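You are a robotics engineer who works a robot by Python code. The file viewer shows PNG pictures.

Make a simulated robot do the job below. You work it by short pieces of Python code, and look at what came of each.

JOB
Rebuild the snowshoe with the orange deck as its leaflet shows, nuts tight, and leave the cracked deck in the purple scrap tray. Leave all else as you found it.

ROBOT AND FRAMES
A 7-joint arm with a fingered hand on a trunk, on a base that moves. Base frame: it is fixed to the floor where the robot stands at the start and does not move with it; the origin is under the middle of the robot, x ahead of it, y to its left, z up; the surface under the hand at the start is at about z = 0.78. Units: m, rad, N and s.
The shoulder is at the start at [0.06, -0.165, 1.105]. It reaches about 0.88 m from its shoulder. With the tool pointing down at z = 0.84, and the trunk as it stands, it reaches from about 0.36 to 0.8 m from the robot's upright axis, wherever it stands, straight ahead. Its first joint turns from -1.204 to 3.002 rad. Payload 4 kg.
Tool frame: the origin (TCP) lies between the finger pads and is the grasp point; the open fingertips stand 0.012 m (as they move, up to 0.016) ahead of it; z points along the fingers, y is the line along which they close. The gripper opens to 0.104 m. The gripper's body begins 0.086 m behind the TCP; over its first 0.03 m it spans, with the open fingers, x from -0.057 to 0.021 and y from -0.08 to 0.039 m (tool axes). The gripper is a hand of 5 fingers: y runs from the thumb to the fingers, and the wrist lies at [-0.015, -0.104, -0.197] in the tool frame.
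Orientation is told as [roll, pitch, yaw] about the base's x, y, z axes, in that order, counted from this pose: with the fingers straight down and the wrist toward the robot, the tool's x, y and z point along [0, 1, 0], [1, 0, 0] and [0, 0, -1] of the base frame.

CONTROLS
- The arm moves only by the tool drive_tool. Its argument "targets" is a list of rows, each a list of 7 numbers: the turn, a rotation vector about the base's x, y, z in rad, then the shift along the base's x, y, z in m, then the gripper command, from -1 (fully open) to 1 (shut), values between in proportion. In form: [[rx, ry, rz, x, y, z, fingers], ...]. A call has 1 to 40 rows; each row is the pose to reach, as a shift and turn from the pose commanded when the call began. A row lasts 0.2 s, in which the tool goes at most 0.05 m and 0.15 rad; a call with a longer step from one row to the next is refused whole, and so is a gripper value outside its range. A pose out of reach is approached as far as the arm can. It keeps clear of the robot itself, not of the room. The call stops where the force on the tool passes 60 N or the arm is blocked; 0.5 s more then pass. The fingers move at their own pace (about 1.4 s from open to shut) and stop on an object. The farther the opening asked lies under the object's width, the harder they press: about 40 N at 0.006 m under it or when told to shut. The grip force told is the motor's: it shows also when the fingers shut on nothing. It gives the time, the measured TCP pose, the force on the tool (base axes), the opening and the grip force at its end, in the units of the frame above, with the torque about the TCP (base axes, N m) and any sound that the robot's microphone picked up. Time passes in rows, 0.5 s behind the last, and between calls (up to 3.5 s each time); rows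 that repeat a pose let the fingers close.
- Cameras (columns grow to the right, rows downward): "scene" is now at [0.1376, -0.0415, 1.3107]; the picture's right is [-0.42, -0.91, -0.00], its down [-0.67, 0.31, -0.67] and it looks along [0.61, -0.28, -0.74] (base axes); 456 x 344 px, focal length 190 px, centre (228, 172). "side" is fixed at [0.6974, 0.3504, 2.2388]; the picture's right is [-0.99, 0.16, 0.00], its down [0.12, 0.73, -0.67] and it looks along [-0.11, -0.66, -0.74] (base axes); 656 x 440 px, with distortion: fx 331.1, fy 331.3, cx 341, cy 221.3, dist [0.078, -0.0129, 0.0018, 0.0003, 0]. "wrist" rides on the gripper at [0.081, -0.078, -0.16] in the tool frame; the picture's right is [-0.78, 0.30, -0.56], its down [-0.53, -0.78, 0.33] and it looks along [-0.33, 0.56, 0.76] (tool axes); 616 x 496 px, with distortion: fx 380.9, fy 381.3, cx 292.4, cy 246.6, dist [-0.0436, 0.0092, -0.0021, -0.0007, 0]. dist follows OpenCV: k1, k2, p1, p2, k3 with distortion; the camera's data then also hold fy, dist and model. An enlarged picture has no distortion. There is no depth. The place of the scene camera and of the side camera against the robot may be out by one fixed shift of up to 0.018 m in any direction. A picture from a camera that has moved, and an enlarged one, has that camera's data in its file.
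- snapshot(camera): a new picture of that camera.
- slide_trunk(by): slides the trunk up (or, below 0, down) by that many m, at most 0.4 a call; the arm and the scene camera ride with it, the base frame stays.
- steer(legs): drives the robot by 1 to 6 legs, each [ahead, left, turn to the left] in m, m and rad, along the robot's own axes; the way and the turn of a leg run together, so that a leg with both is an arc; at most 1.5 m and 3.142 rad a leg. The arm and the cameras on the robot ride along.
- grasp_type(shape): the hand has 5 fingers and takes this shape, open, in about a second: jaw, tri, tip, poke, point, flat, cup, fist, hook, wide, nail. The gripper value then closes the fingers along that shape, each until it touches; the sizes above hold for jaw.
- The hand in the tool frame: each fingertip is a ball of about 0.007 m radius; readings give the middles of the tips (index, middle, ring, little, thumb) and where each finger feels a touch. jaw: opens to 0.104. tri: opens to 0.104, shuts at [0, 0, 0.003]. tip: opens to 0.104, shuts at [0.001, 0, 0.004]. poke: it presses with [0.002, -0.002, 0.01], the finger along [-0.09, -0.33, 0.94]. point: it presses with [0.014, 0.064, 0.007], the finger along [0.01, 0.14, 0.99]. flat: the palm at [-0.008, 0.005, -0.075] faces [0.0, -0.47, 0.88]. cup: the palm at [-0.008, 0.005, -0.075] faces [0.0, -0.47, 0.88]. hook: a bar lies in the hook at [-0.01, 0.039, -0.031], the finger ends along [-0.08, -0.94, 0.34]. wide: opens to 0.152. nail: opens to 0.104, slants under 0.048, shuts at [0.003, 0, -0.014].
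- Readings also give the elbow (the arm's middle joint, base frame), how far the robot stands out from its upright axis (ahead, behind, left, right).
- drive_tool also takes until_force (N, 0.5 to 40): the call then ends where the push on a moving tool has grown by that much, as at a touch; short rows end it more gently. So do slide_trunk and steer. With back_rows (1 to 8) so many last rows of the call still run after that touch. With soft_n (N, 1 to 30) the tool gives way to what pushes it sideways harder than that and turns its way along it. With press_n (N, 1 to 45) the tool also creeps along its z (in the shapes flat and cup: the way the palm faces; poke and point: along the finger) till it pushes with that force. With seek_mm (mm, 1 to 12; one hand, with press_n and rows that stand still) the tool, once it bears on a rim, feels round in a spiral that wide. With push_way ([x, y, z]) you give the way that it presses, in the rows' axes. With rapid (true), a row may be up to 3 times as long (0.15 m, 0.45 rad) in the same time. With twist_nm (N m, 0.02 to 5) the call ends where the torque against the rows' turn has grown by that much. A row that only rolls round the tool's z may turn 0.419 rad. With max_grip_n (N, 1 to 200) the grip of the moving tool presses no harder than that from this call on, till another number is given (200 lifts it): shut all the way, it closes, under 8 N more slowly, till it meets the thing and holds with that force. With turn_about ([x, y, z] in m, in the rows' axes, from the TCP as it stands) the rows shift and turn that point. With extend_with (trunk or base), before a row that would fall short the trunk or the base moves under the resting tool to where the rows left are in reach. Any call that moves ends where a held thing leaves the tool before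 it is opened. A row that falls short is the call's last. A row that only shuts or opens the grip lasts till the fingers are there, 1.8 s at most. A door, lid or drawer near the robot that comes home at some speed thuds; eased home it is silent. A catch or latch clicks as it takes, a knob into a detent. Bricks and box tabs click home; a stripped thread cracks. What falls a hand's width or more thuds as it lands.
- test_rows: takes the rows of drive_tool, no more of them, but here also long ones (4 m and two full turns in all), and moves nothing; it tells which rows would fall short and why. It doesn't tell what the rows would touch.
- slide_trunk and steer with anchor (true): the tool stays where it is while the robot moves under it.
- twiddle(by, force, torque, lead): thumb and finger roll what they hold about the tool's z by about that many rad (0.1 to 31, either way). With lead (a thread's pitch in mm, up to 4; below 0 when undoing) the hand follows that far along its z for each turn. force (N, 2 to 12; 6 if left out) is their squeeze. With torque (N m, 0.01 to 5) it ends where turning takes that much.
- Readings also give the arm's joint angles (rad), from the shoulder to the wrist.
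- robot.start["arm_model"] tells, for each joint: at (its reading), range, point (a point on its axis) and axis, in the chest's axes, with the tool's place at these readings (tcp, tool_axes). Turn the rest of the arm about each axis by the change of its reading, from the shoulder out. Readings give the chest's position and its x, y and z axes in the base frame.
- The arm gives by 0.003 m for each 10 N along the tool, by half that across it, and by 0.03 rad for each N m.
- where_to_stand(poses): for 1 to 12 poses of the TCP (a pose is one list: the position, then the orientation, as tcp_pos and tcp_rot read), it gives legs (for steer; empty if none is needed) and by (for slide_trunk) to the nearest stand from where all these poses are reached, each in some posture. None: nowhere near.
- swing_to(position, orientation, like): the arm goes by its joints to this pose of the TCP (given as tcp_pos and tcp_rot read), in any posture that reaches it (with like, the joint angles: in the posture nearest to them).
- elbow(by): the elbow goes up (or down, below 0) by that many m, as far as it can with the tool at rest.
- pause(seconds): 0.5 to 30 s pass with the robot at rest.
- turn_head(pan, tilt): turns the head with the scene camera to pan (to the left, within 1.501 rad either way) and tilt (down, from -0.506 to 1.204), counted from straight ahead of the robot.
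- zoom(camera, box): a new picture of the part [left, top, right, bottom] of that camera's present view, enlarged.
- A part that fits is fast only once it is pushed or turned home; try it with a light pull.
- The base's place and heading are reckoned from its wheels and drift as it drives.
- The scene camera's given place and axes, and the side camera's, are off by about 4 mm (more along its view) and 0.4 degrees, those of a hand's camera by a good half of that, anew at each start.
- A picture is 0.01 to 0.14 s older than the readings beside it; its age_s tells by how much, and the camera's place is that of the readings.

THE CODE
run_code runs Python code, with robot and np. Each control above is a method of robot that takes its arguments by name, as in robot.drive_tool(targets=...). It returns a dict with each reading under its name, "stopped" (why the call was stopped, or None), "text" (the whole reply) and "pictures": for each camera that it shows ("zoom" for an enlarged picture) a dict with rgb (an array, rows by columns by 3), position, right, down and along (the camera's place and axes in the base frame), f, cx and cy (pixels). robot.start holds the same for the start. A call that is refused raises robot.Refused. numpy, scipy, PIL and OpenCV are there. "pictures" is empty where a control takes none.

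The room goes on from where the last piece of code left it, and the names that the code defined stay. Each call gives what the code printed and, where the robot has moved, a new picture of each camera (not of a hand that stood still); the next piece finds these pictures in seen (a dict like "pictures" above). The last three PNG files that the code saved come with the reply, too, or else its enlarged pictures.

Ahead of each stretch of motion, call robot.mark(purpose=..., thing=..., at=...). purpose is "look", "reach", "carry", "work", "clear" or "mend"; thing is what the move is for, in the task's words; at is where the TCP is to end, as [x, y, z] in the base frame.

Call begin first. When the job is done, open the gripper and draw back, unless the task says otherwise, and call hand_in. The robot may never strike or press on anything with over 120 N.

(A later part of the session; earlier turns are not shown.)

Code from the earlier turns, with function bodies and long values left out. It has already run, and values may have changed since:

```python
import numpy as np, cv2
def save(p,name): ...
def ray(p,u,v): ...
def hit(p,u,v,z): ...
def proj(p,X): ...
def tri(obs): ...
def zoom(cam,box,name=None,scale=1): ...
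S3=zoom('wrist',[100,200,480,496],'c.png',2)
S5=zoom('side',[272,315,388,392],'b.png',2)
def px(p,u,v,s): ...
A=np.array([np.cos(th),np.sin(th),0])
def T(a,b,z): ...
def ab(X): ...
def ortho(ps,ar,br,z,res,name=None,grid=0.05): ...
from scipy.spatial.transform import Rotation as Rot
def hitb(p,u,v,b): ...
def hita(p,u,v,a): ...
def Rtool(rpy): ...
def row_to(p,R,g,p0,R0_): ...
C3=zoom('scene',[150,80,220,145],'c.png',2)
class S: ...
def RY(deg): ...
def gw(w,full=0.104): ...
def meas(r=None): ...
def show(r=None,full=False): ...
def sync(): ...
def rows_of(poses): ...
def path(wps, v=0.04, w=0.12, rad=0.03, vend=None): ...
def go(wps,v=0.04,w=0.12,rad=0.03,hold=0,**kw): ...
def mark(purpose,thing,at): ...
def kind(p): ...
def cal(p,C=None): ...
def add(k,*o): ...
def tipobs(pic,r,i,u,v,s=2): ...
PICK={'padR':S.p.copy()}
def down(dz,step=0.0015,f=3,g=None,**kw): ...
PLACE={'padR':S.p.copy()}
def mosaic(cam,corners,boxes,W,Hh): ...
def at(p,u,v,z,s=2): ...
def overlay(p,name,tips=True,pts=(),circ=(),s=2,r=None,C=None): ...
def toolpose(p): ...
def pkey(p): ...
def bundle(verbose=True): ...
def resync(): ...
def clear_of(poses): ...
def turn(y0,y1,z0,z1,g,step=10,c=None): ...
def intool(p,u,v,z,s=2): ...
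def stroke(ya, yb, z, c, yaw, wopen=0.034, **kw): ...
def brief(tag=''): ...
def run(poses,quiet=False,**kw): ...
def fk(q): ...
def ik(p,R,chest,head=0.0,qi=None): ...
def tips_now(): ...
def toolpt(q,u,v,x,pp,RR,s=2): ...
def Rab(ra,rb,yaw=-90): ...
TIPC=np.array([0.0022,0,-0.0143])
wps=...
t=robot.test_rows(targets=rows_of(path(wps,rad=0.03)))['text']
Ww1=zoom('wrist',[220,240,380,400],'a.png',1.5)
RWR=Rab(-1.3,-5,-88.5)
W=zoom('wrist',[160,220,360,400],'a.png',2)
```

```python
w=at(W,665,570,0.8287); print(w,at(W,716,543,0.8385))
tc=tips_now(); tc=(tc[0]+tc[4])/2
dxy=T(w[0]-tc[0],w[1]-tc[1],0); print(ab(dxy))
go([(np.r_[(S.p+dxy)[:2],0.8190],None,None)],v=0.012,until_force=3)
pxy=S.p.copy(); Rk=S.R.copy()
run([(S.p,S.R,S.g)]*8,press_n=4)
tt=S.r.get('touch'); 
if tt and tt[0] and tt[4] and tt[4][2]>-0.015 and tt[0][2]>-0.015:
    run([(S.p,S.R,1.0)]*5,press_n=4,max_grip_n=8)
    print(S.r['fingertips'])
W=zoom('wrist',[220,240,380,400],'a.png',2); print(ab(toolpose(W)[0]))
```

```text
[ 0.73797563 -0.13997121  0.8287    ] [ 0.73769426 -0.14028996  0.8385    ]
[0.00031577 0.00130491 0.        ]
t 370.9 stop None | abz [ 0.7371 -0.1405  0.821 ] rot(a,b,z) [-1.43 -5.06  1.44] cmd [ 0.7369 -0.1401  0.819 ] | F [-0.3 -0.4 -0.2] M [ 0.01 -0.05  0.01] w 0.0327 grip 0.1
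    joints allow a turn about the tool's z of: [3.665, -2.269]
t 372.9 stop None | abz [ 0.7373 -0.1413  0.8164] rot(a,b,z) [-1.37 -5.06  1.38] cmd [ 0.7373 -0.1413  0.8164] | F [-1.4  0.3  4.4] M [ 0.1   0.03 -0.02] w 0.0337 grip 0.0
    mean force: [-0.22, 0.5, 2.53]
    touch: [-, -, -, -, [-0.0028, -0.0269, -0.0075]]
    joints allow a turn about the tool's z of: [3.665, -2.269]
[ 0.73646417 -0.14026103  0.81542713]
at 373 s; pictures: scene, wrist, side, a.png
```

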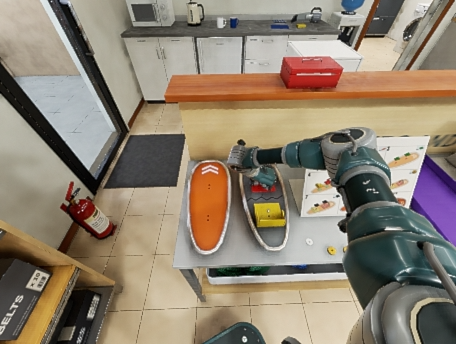

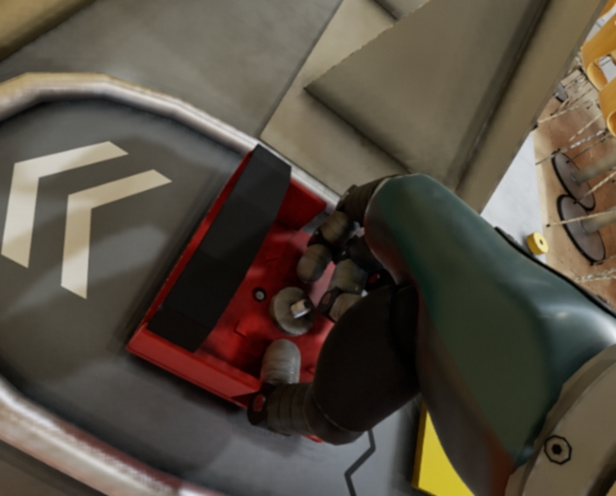

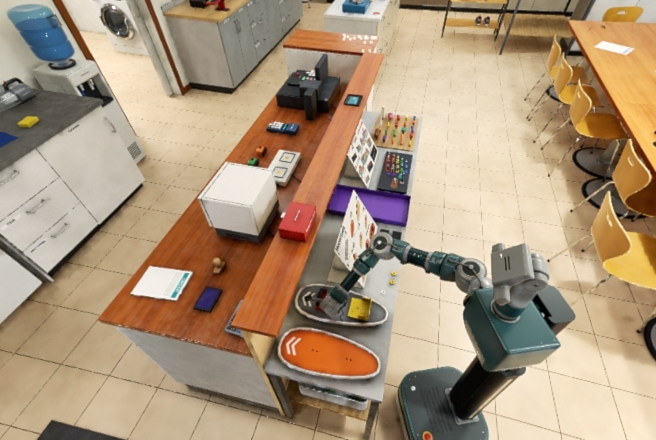

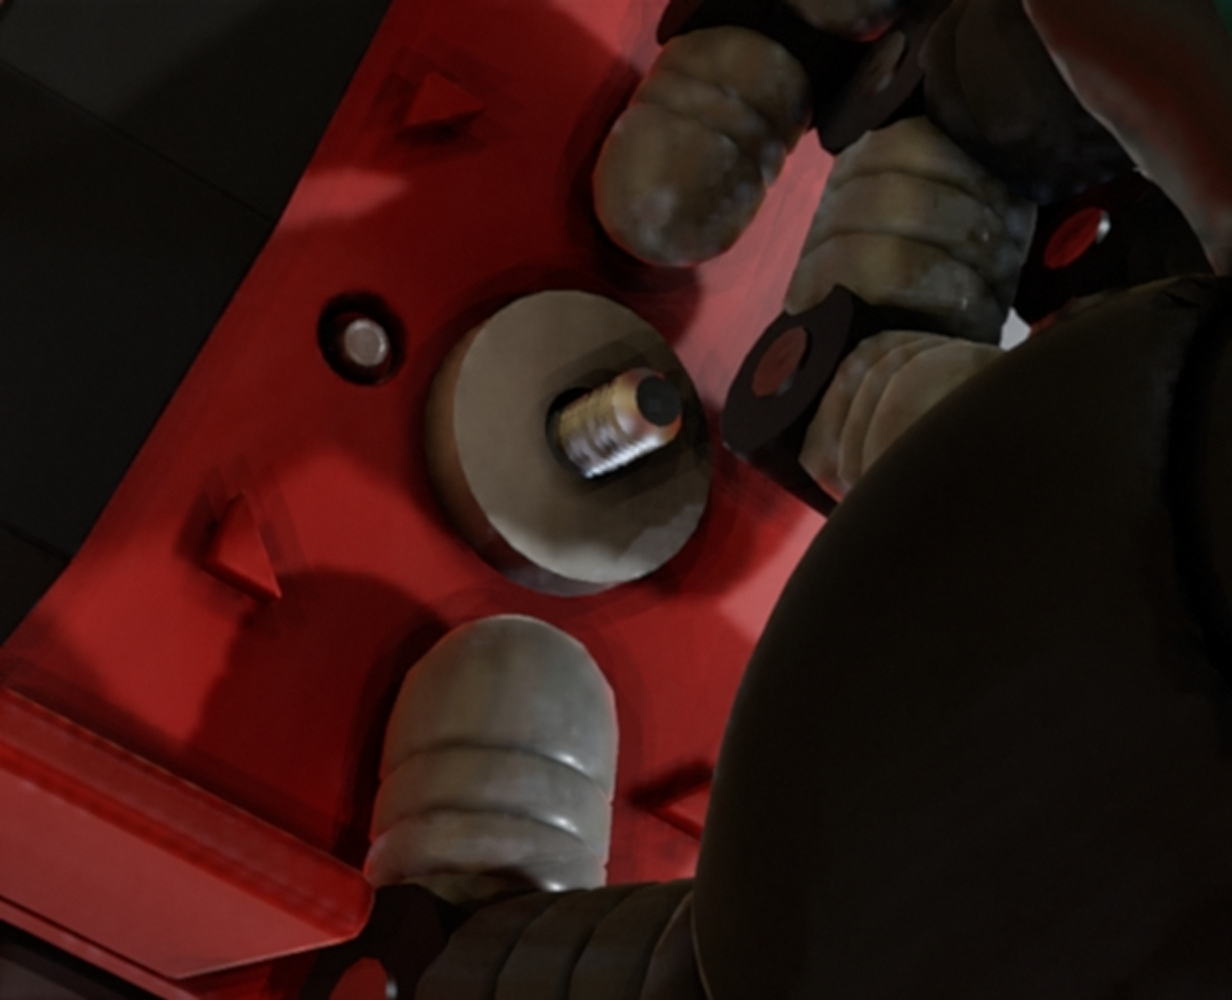

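```python
S.p=np.r_[pxy[:2],0.8152]; S.R=Rk
Rn=Rot.from_rotvec(np.radians(1.1)*A).as_matrix()@S.R
pn=S.p+S.R@TIPC-Rn@TIPC-[0,0,0.0004]
run([(pn,Rn,S.g)]*2+[(pn,Rn,1.0)]*5,press_n=4,max_grip_n=8)
print(S.r['fingertips'])
S.p=np.r_[pn[:2],0.8150]; S.R=Rn
mark('carry','washer of the red binding',T(0.465,-0.262,0.776))
run([(S.p+[0,0,dz],S.R,1.0) for dz in (0.0,0.001,0.0025,0.004,0.006,0.008,0.010,0.012,0.014,0.016,0.018,0.021,0.025,0.031)])
W=zoom('wrist',[220,240,380,400],'a.png',2); print(ab(toolpose(W)[0]))
```

```text
t 374.8 stop None | abz [ 0.7388 -0.1399  0.815 ] rot(a,b,z) [-0.05 -5.04  1.38] cmd [ 0.7388 -0.1399  0.815 ] | F [ 0.4 -0.9  4. ] M [0.04 0.01 0.03] w 0.0191 grip 7.9
    mean force: [-0.26, 0.04, 3.8]
    touch: [[0.001, 0.0126, -0.0089], -, -, -, [0.0006, -0.0133, -0.0101]]
    joints allow a turn about the tool's z of: [3.665, -2.443]
[[0.0029, 0.0158, -0.0136], [-0.0086, -0.0035, -0.0504], [-0.0244, -0.0074, -0.0587], [-0.0365, -0.008, -0.0649], [0.0019, -0.0165, -0.0153]]
t 378.1 stop None | abz [ 0.7381 -0.1403  0.845 ] rot(a,b,z) [-0.05 -5.04  1.38] cmd [ 0.7369 -0.1398  0.846 ] | F [-0.2  0.7  0.2] M [-0.   -0.02  0.04] w 0.018 grip 8.2
    touch: [[0.0008, 0.0104, -0.009], -, -, -, [0.0012, -0.012, -0.0092]]
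    joints allow a turn about the tool's z of: [3.84, -2.094]
[ 0.73696608 -0.14031632  0.84362808]
at 378 s; pictures: scene, wrist, side, a.png
```

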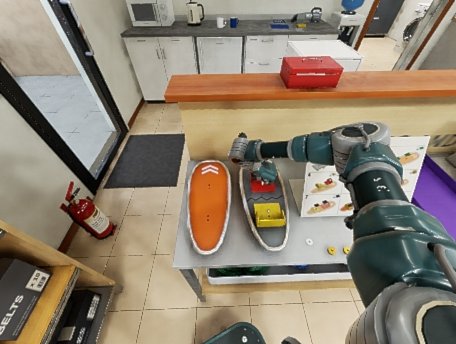

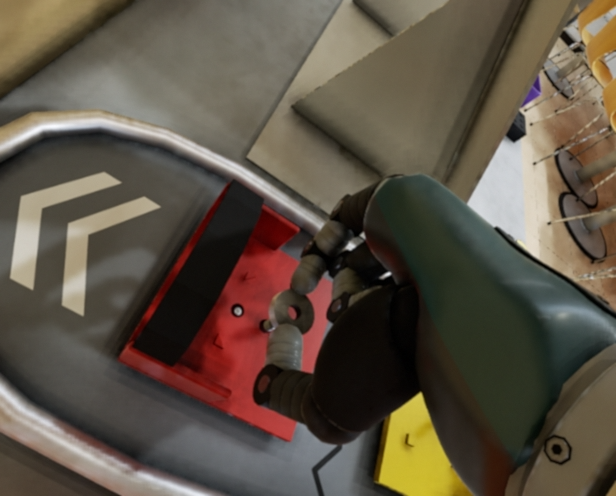

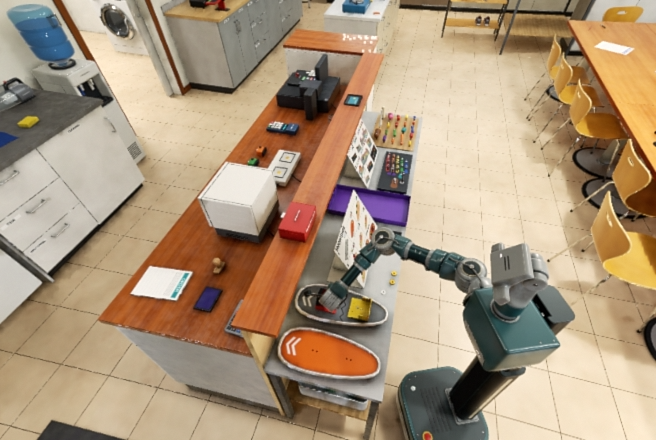

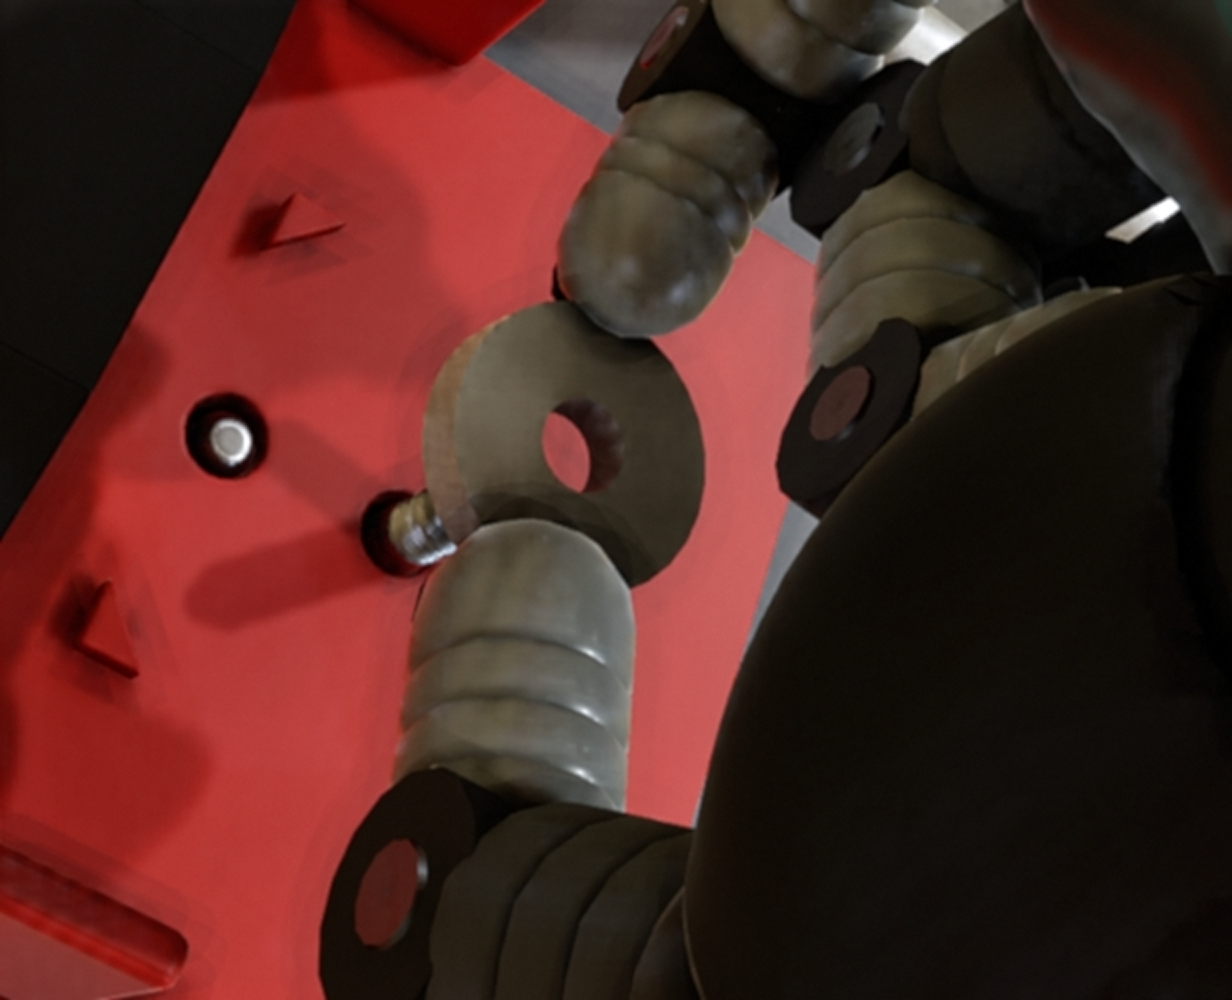

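```python
wps=[(S.p+T(-0.005,0,0.035),None,None,0.02),(T(0.60,-0.19,0.885),None,None,0.03),(T(0.49,-0.255,0.865),None,None,0.03),(T(0.468,-0.264,0.825),None,None,0.03),(T(0.468,-0.264,0.784),None,None,0.015)]
t=robot.test_rows(targets=rows_of(path(wps,rad=0.03)))['text']; print(t)
assert t.startswith('every')
go(wps,rad=0.03)
down(0.012,f=2.5)
mark('clear','washer of the red binding',S.p+[0,0,0.04])
run([(S.p+[0,0,0.0003],S.R,gw(w)) for w in (0.022,0.026,0.030,0.033)],quiet=True)
Ww2=zoom('wrist',[220,240,380,400],'a.png',1.5)
Qs=zoom('side',[300,280,390,340],'b.png',2)
Q=zoom('scene',[235,160,300,235],'c.png',2.5)
```

```text
every row is in reach
fingertips at the last pose, as now bent (base frame): [[0.326, -0.44, 0.797], [0.319, -0.417, 0.84], [0.303, -0.409, 0.845], [0.292, -0.403, 0.849], [0.338, -0.41, 0.798]]
t 381.9 stop None | abz [ 0.4693 -0.2656  0.7833] rot(a,b,z) [-0.05 -5.04  1.49] cmd [ 0.468 -0.264  0.784] | F [-0.6  0.2  0.4] M [-0.04 -0.03  0.  ] w 0.0184 grip 3.6
    touch: [[0.0004, 0.0111, -0.0088], -, -, -, [0.0002, -0.0119, -0.0085]]
    joints allow a turn about the tool's z of: [3.84, -0.349]
t 384.2 stop stopped in row 8: the force on the tool changed by as much as was asked; the commanded pose now lies on the row's line, as far along as the tool got | abz [ 0.4692 -0.2632  0.7738] rot(a,b,z) [-0.05 -4.99  1.38] cmd [ 0.468  -0.264   0.7738] | F [-0.5  0.1  1.6] M [-0.01  0.03  0.05] w 0.0182 grip 5.4
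    touch: [[0.0004, 0.0106, -0.0096], -, -, -, [0.001, -0.0113, -0.0086]]
    joints allow a turn about the tool's z of: [3.665, -0.524]
    stopped in row 8: the force on the tool changed by as much as was asked; the commanded pose now lies on the row's line, as far along as the tool got
at 386 s; pictures: scene, wrist, side, a.png, b.png, c.png
```

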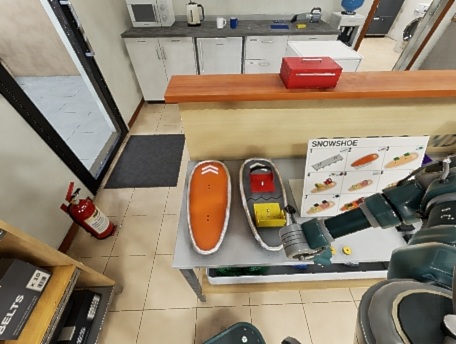

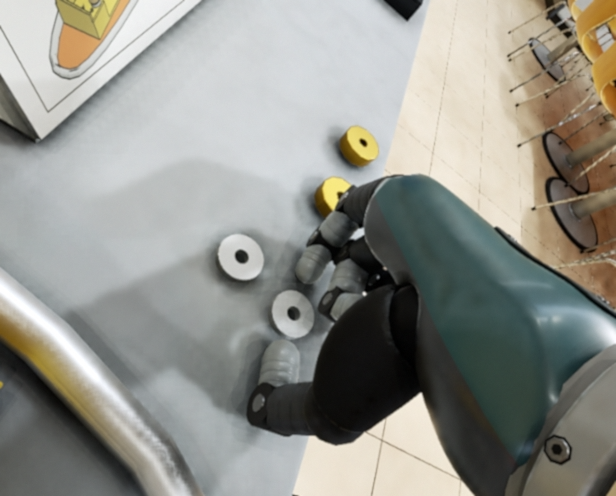

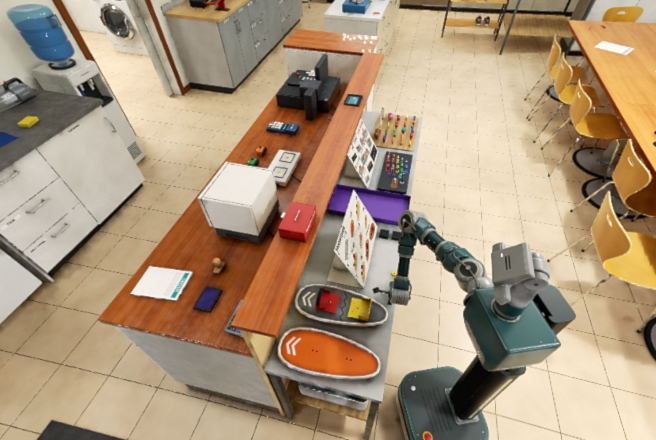

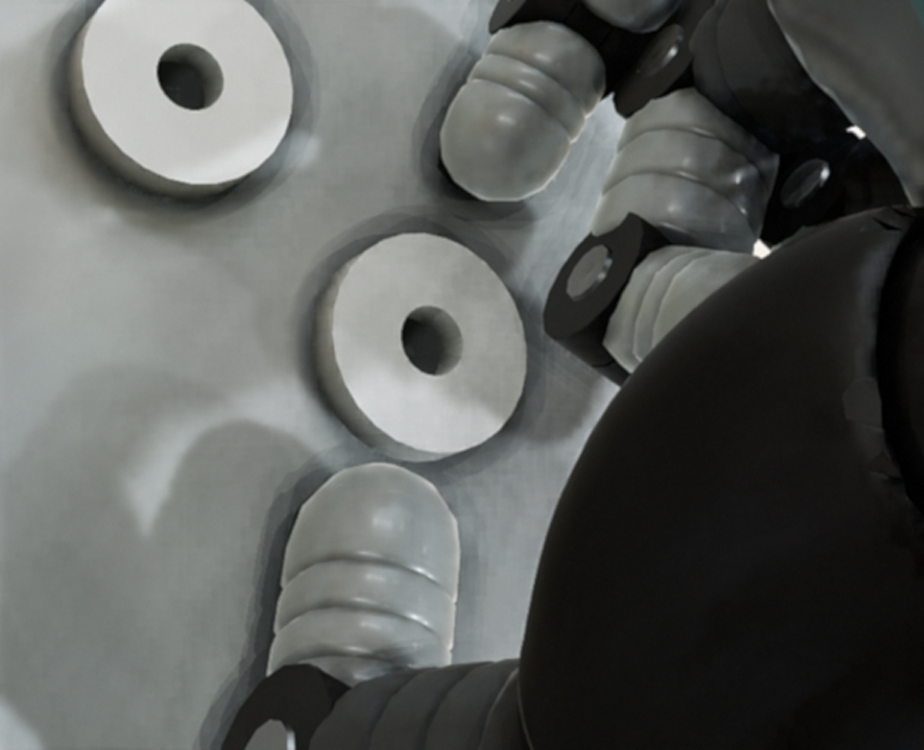

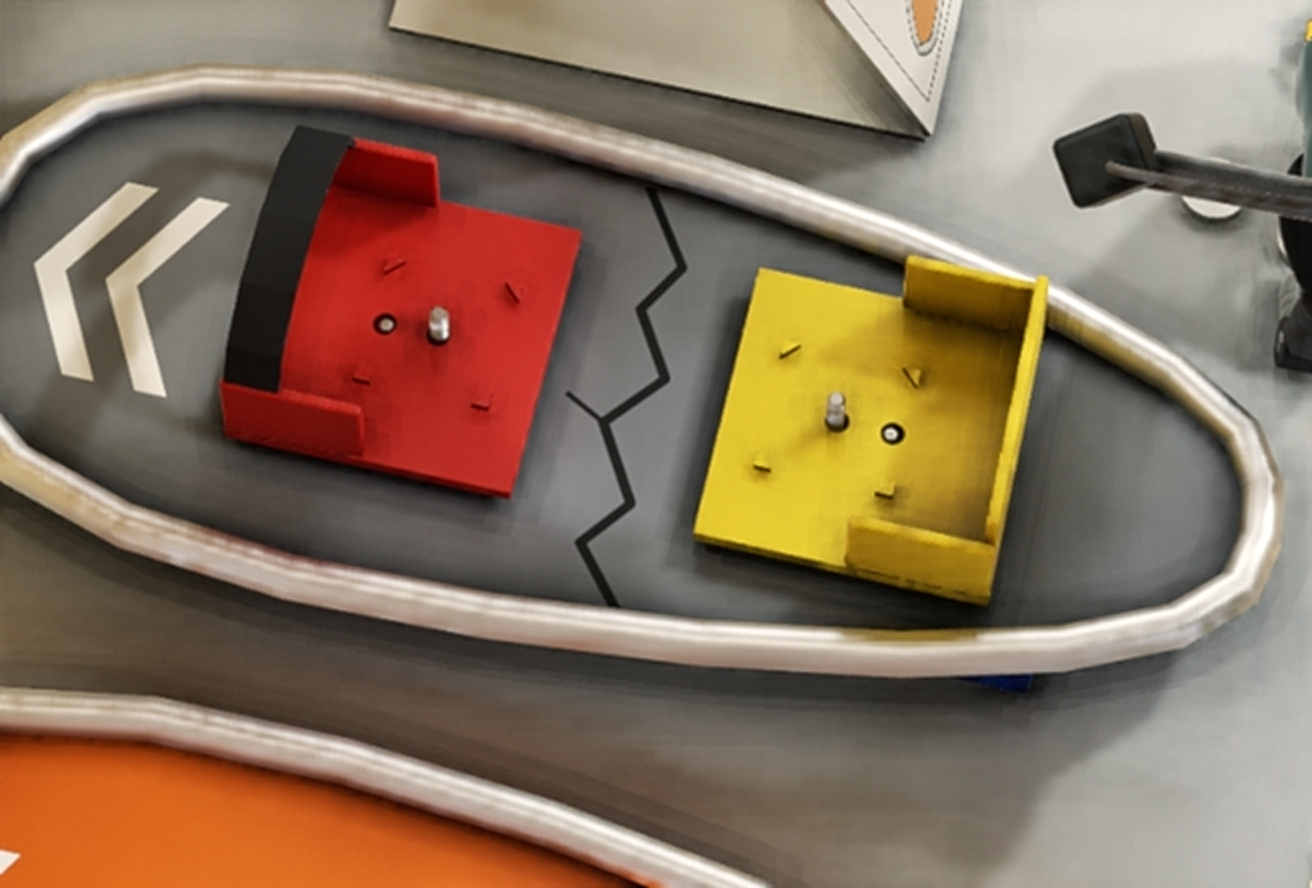

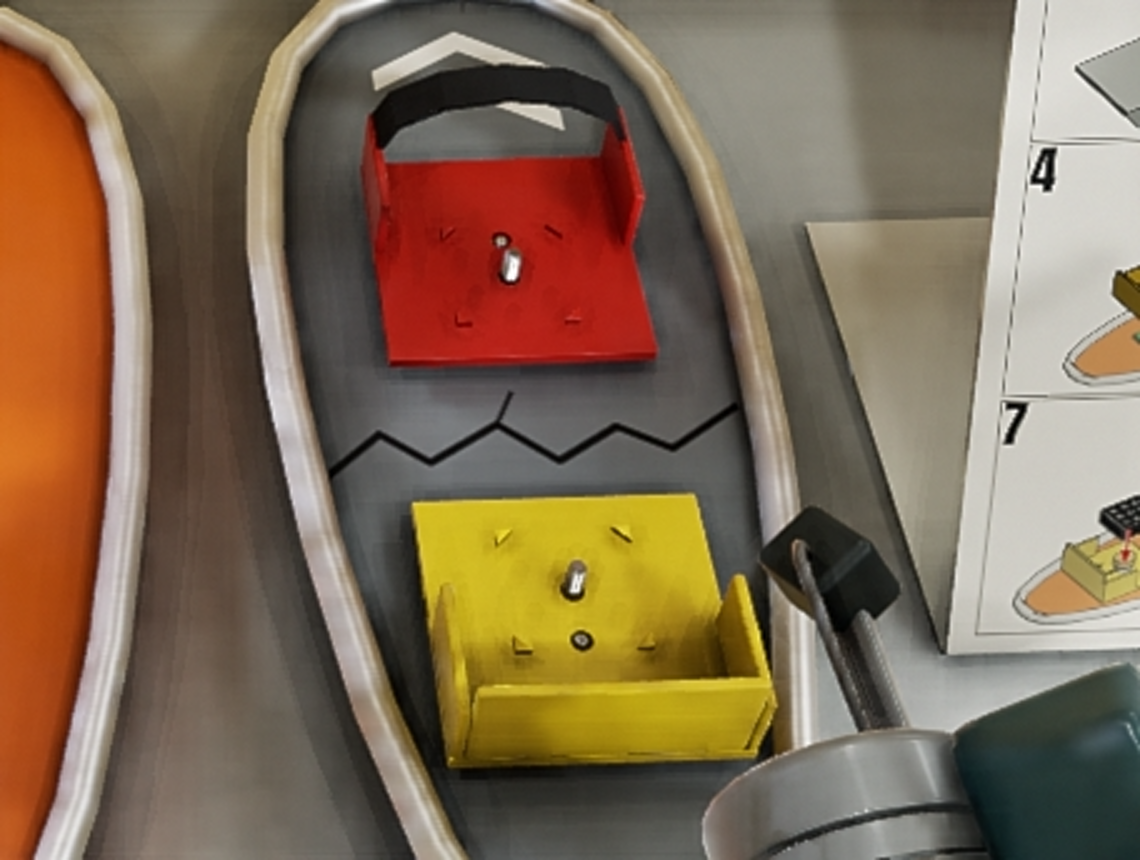

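```python
PLACE['wash2']=T(*at(Ww2,431,340,0.7862,1.5)); print(ab(PLACE['wash2']),at(Ww2,190,77,0.7862,1.5))
pp,RR=toolpose(S3)
def tt(*o):
    X,e=tri([(cal(p),u,v) for p,u,v in o]); return np.round(RR.T@(X-pp),4),e
print('thumb IP disc',tt(px(S3,476,714,2),px(C3,420,520,2),px(S5,975,419,2)))
print('index DIP disc',tt(px(S3,662,68,2),px(S5,655,494,2)))
print('index PIP disc',tt(px(S3,728,42,2),px(S5,680,469,2)))
```

```text
[ 0.46788148 -0.26263538  0.7862    ] [ 0.50261312 -0.27439925  0.7862    ]
thumb IP disc (array([ 0.0099, -0.0538, -0.0198]), [array([3.4, 1.4]), array([-1.4,  1.2]), array([-0.3,  0.1])])
index DIP disc (array([ 0.0154,  0.051 , -0.0149]), [array([1.1, 0.5]), array([0. , 0.7])])
index PIP disc (array([ 0.0172,  0.0427, -0.0379]), [array([0.3, 0.2]), array([0. , 0.2])])
at 386 s; pictures: none, as the robot has not moved
```

```python
go([(S.p+[0,0,0.06],None,None,0.025),(T(0.53,-0.235,0.89),RY(-90),None)],quiet=True)
mark('reach','red binding',T(0.766,-0.1405,0.854))
S.r=robot.grasp_type(shape='tri'); S.g=-1; print(S.r['fingertips'],S.r['width'])
go([(T(0.62,-0.17,0.915),None,None),(T(0.766,-0.1405,0.91),None,None),(T(0.766,-0.1405,0.875),None,None,0.015)],rad=0.035)
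```

```text
[[0.0077, 0.0563, 0.0043], [-0.0087, 0.0555, 0.0044], [-0.025, -0.0073, -0.0545], [-0.0368, -0.0085, -0.0621], [0.0014, -0.0589, 0.0024]] 0.1018
t 391.0 stop None | abz [ 0.7652 -0.1395  0.8746] rot(a,b,z) [ 0.06 -0.   -0.06] cmd [ 0.766  -0.1405  0.875 ] | F [-0.1  0.2 -0.5] M [0.03 0.01 0.03] w 0.1026 grip 0.1
    joints allow a turn about the tool's z of: [1.047, -1.92]
at 391 s; pictures: scene, wrist, side
```

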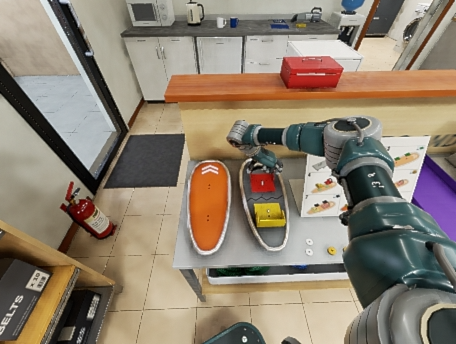

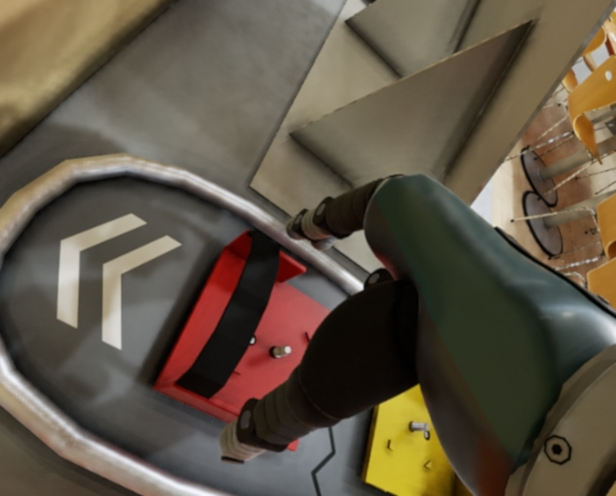

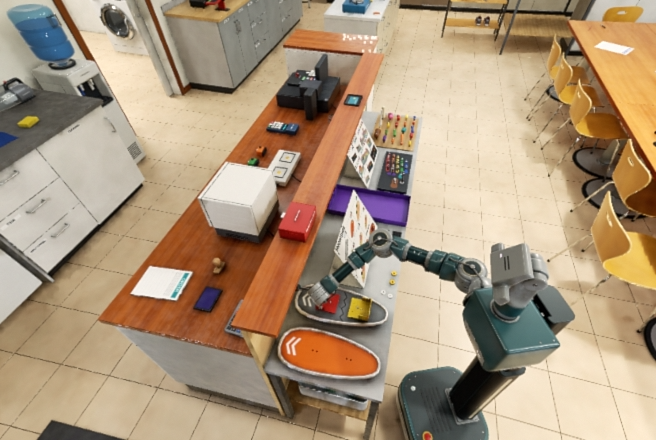

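```python
WR0=zoom('wrist',[140,190,420,470],'a.png',2); print(ab(toolpose(WR0)[0])); print(np.round(tips_now(),4))
Q=zoom('scene',[232,145,298,200],'b.png',2)
```

```text
[ 0.76567177 -0.14021321  0.87499625]
[[ 0.7757 -0.1958  0.871 ]
 [ 0.7579 -0.2     0.87  ]
 [ 0.7413 -0.1343  0.929 ]
 [ 0.7293 -0.1317  0.936 ]
 [ 0.7672 -0.0823  0.873 ]]
at 391 s; pictures: scene, wrist, side, a.png, b.png
```

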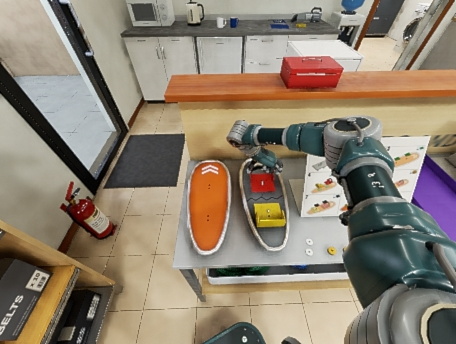

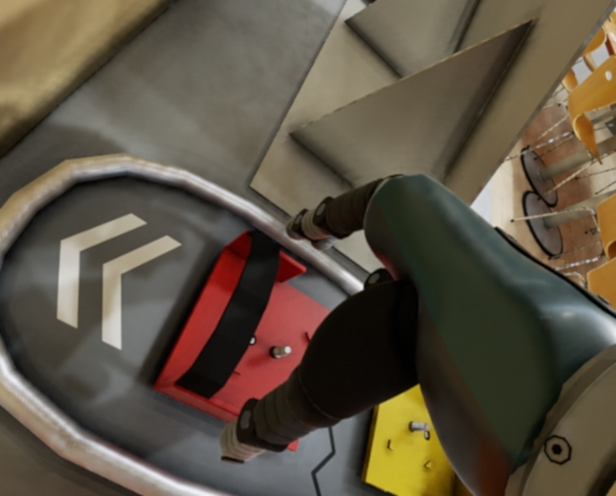

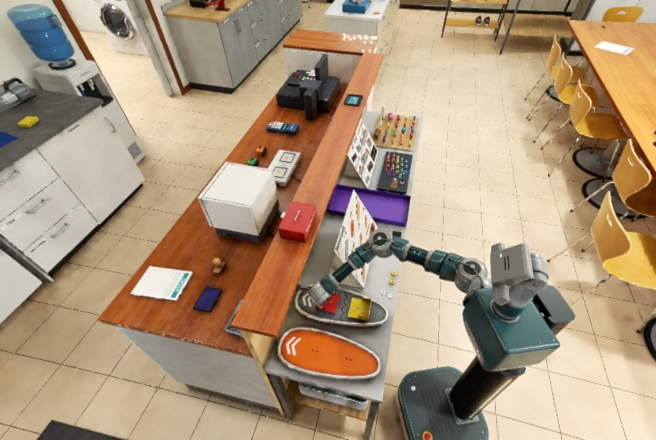

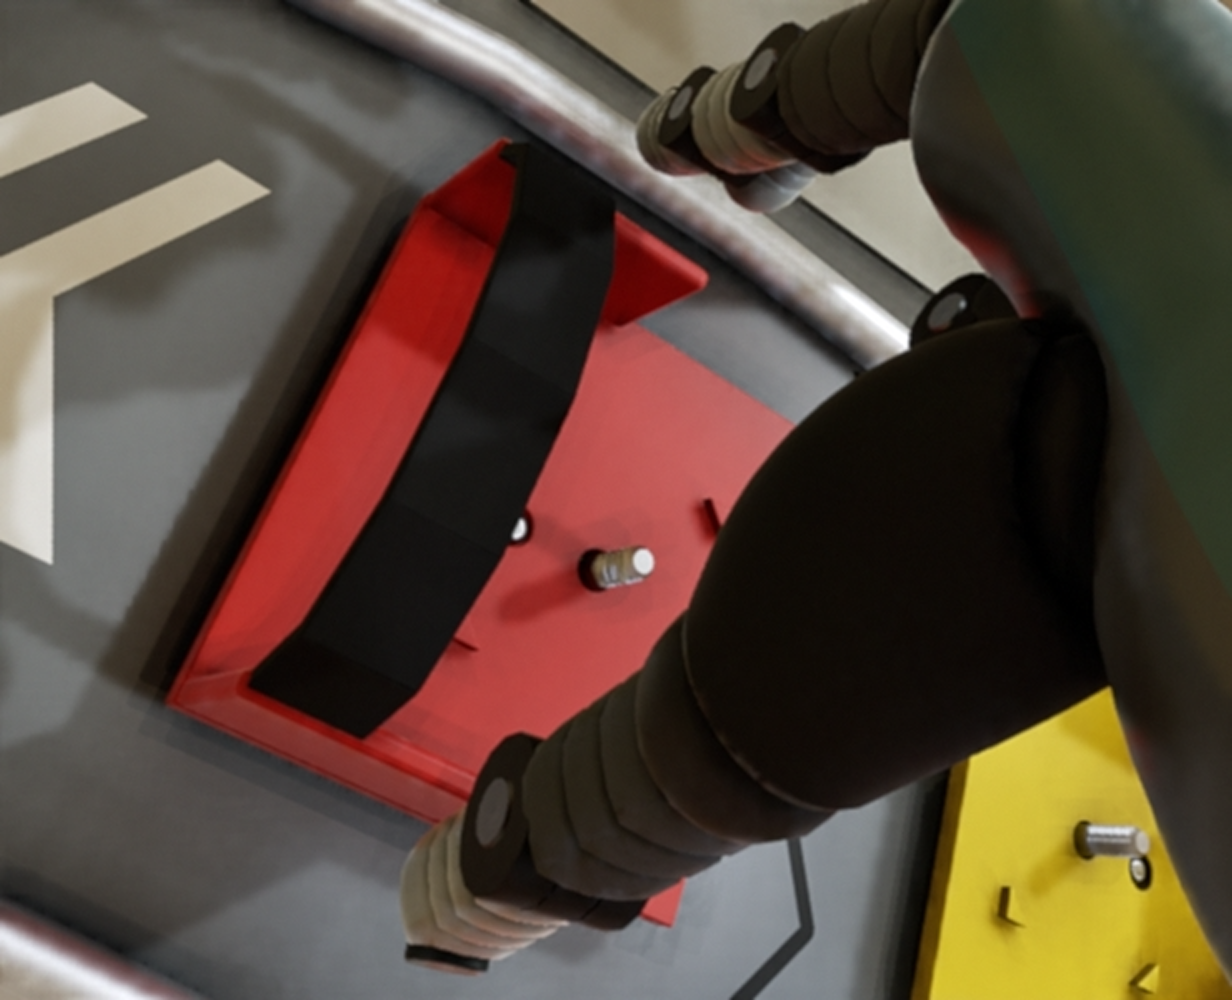

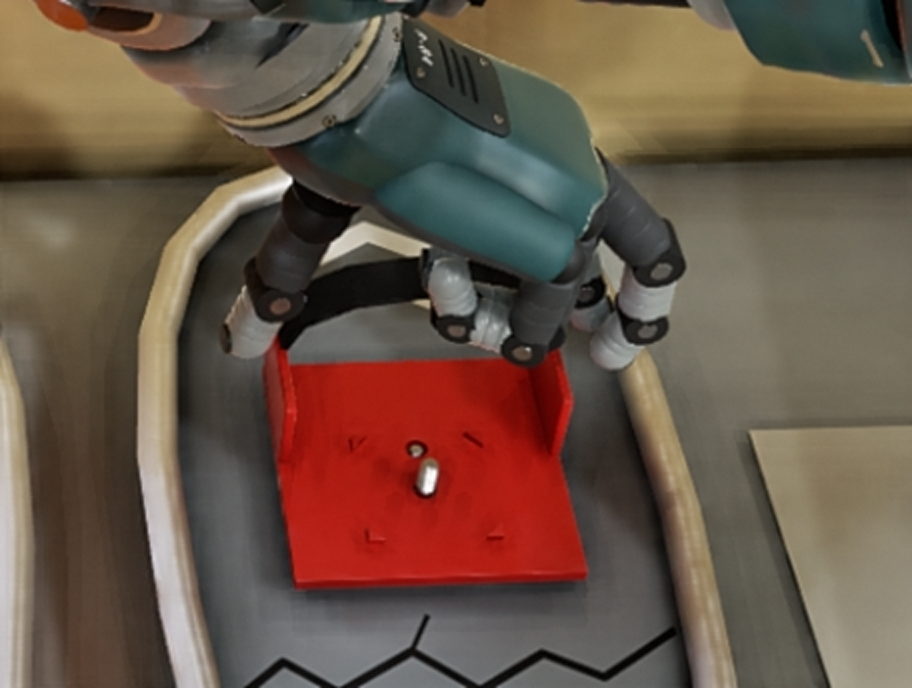

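```python
print('stud',at(WR0,642,561,0.8385),'hole',at(WR0,597,569,0.8237),'pin',at(WR0,516,527,0.8237),'corner FL',at(WR0,172,699,0.8237),'NL',at(WR0,672,926,0.8237))
go([(T(0.766,-0.1415,0.8545),None,None)],v=0.008,until_force=3)
run([(S.p,S.R,1.0)]*2,max_grip_n=18)
print(S.r['fingertips'])
WR1=zoom('wrist',[140,190,420,470],'a.png',2); print(ab(toolpose(WR1)[0]))
Q=zoom('scene',[232,145,298,200],'b.png',2)
```

```text
stud [ 0.73801209 -0.14068106  0.8385    ] hole [ 0.73817663 -0.14101761  0.8237    ] pin [ 0.75597431 -0.14055021  0.8237    ] corner FL [ 0.79695966 -0.0929745   0.8237    ] NL [ 0.7026037  -0.09284835  0.8237    ]
t 392.4 stop None | abz [ 0.7671 -0.1424  0.8544] rot(a,b,z) [ 0.06 -0.   -0.06] cmd [ 0.766  -0.1415  0.8545] | F [ 0.4  0.8 -0.4] M [-0.03 -0.03 -0.02] w 0.1026 grip 0.1
    joints allow a turn about the tool's z of: [1.047, -1.92]
t 393.5 stop None | abz [ 0.7674 -0.1424  0.8548] rot(a,b,z) [ 0.06 -0.   -0.06] cmd [ 0.766  -0.1415  0.8545] | F [0.1 0.7 0. ] M [-0.02 -0.03 -0.01] w 0.0902 grip 18.5
    mean force: [0.27, 0.06, 0.32]
    touch: [[0.0091, 0.0472, 0.003], [-0.008, 0.0477, 0.0044], -, -, [-0.0008, -0.0496, 0.0029]]
    joints allow a turn about the tool's z of: [1.047, -1.92]
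[[0.0091, 0.0516, 0.004], [-0.0075, 0.0504, 0.003], [-0.0252, -0.0067, -0.0576], [-0.0356, -0.0079, -0.0644], [0.0002, -0.0547, 0.0028]]
[ 0.7653492  -0.1418771   0.85528353]
at 394 s; pictures: scene, wrist, side, a.png, b.png
```

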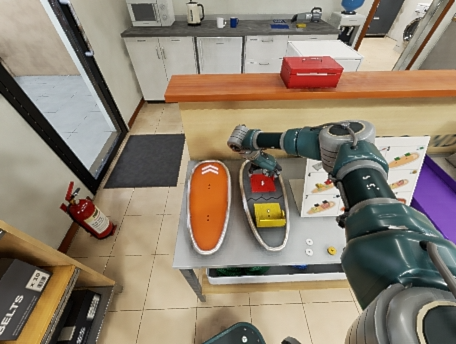

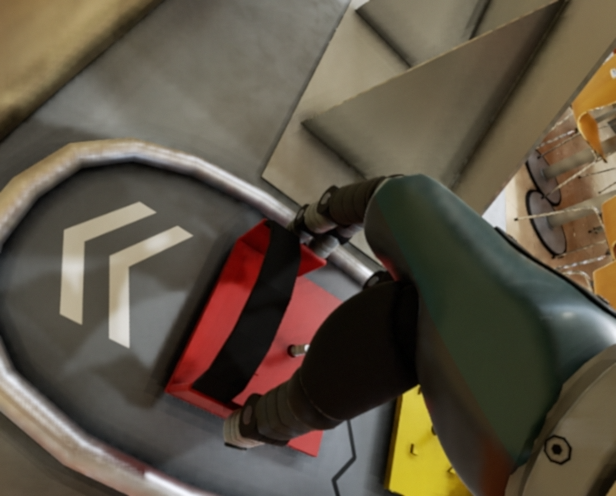

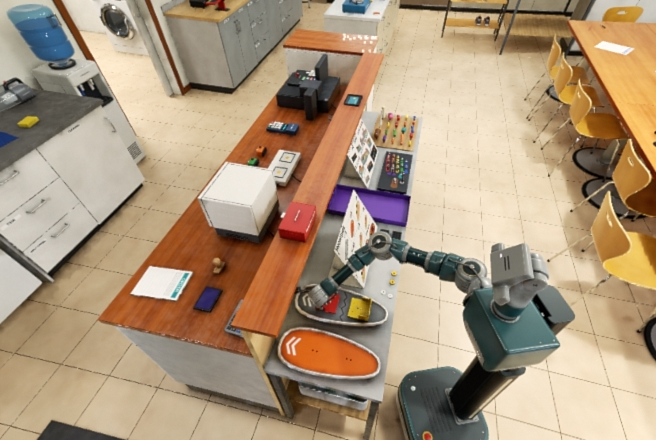

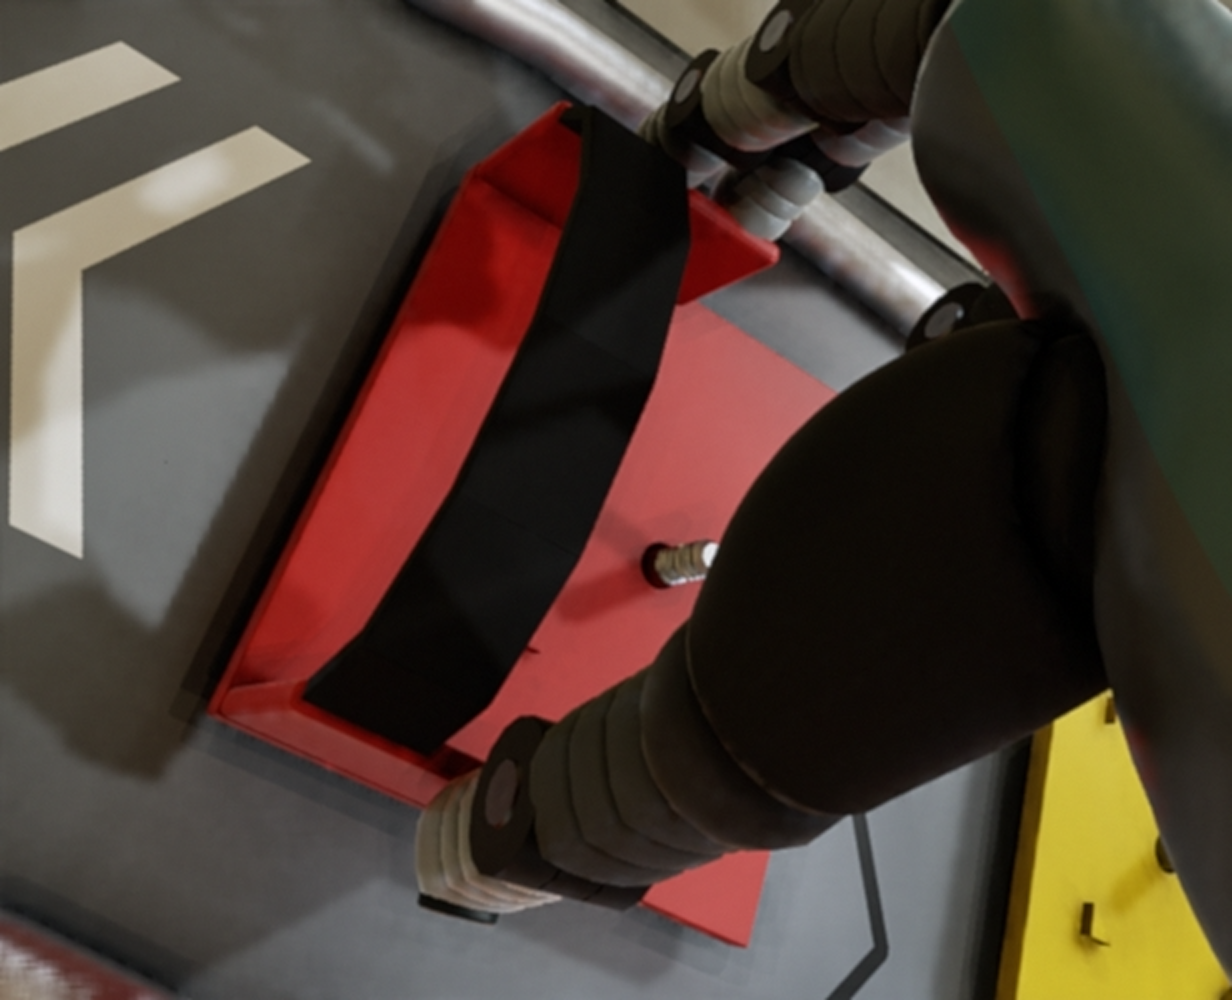

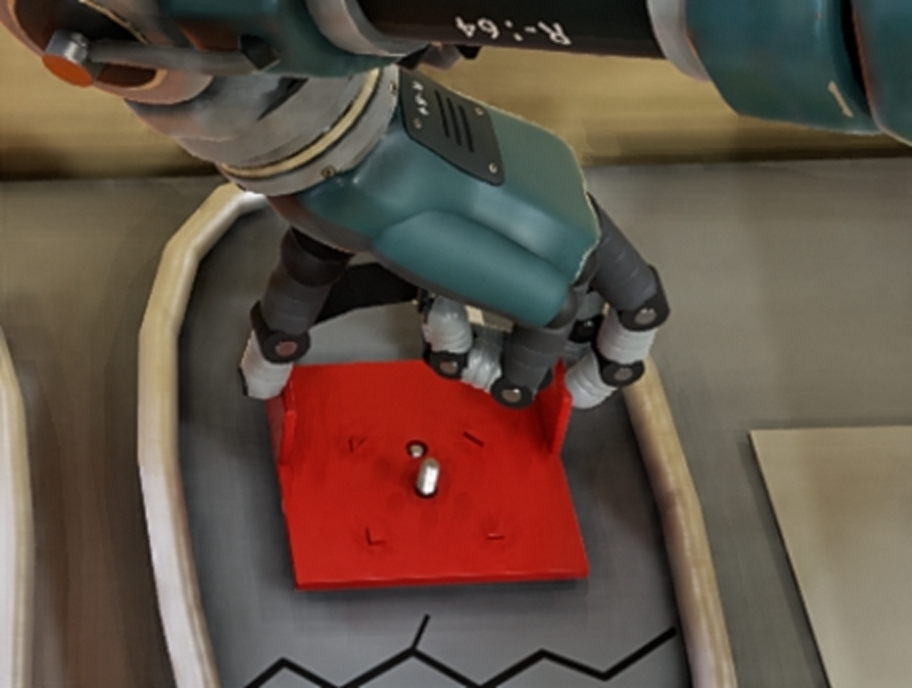

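```python
PICK['red']=S.p.copy()
mark('carry','red binding',T(0.53,-0.54,0.816))
run([(S.p+[0,0,dz],S.R,1.0) for dz in (0.001,0.003,0.006,0.010,0.014,0.018,0.022,0.027,0.032)],until_force=8)
WR2=zoom('wrist',[140,190,420,470],'a.png',2); print(ab(toolpose(WR2)[0]))
Q=zoom('scene',[232,145,298,200],'b.png',2)
```

```text
t 395.8 stop None | abz [ 0.7659 -0.1418  0.887 ] rot(a,b,z) [ 0.06 -0.   -0.06] cmd [ 0.766  -0.1415  0.8865] | F [-0.4 -0.8 -0.3] M [-0.01  0.01 -0.01] w 0.0899 grip 18.8
    touch: [[0.0081, 0.0474, 0.0038], [-0.0082, 0.0468, 0.0041], -, -, [0.0005, -0.0484, 0.0031]]
    joints allow a turn about the tool's z of: [1.222, -1.92]
[ 0.76546496 -0.1415446   0.88658066]
at 396 s; pictures: scene, wrist, side, a.png, b.png
```

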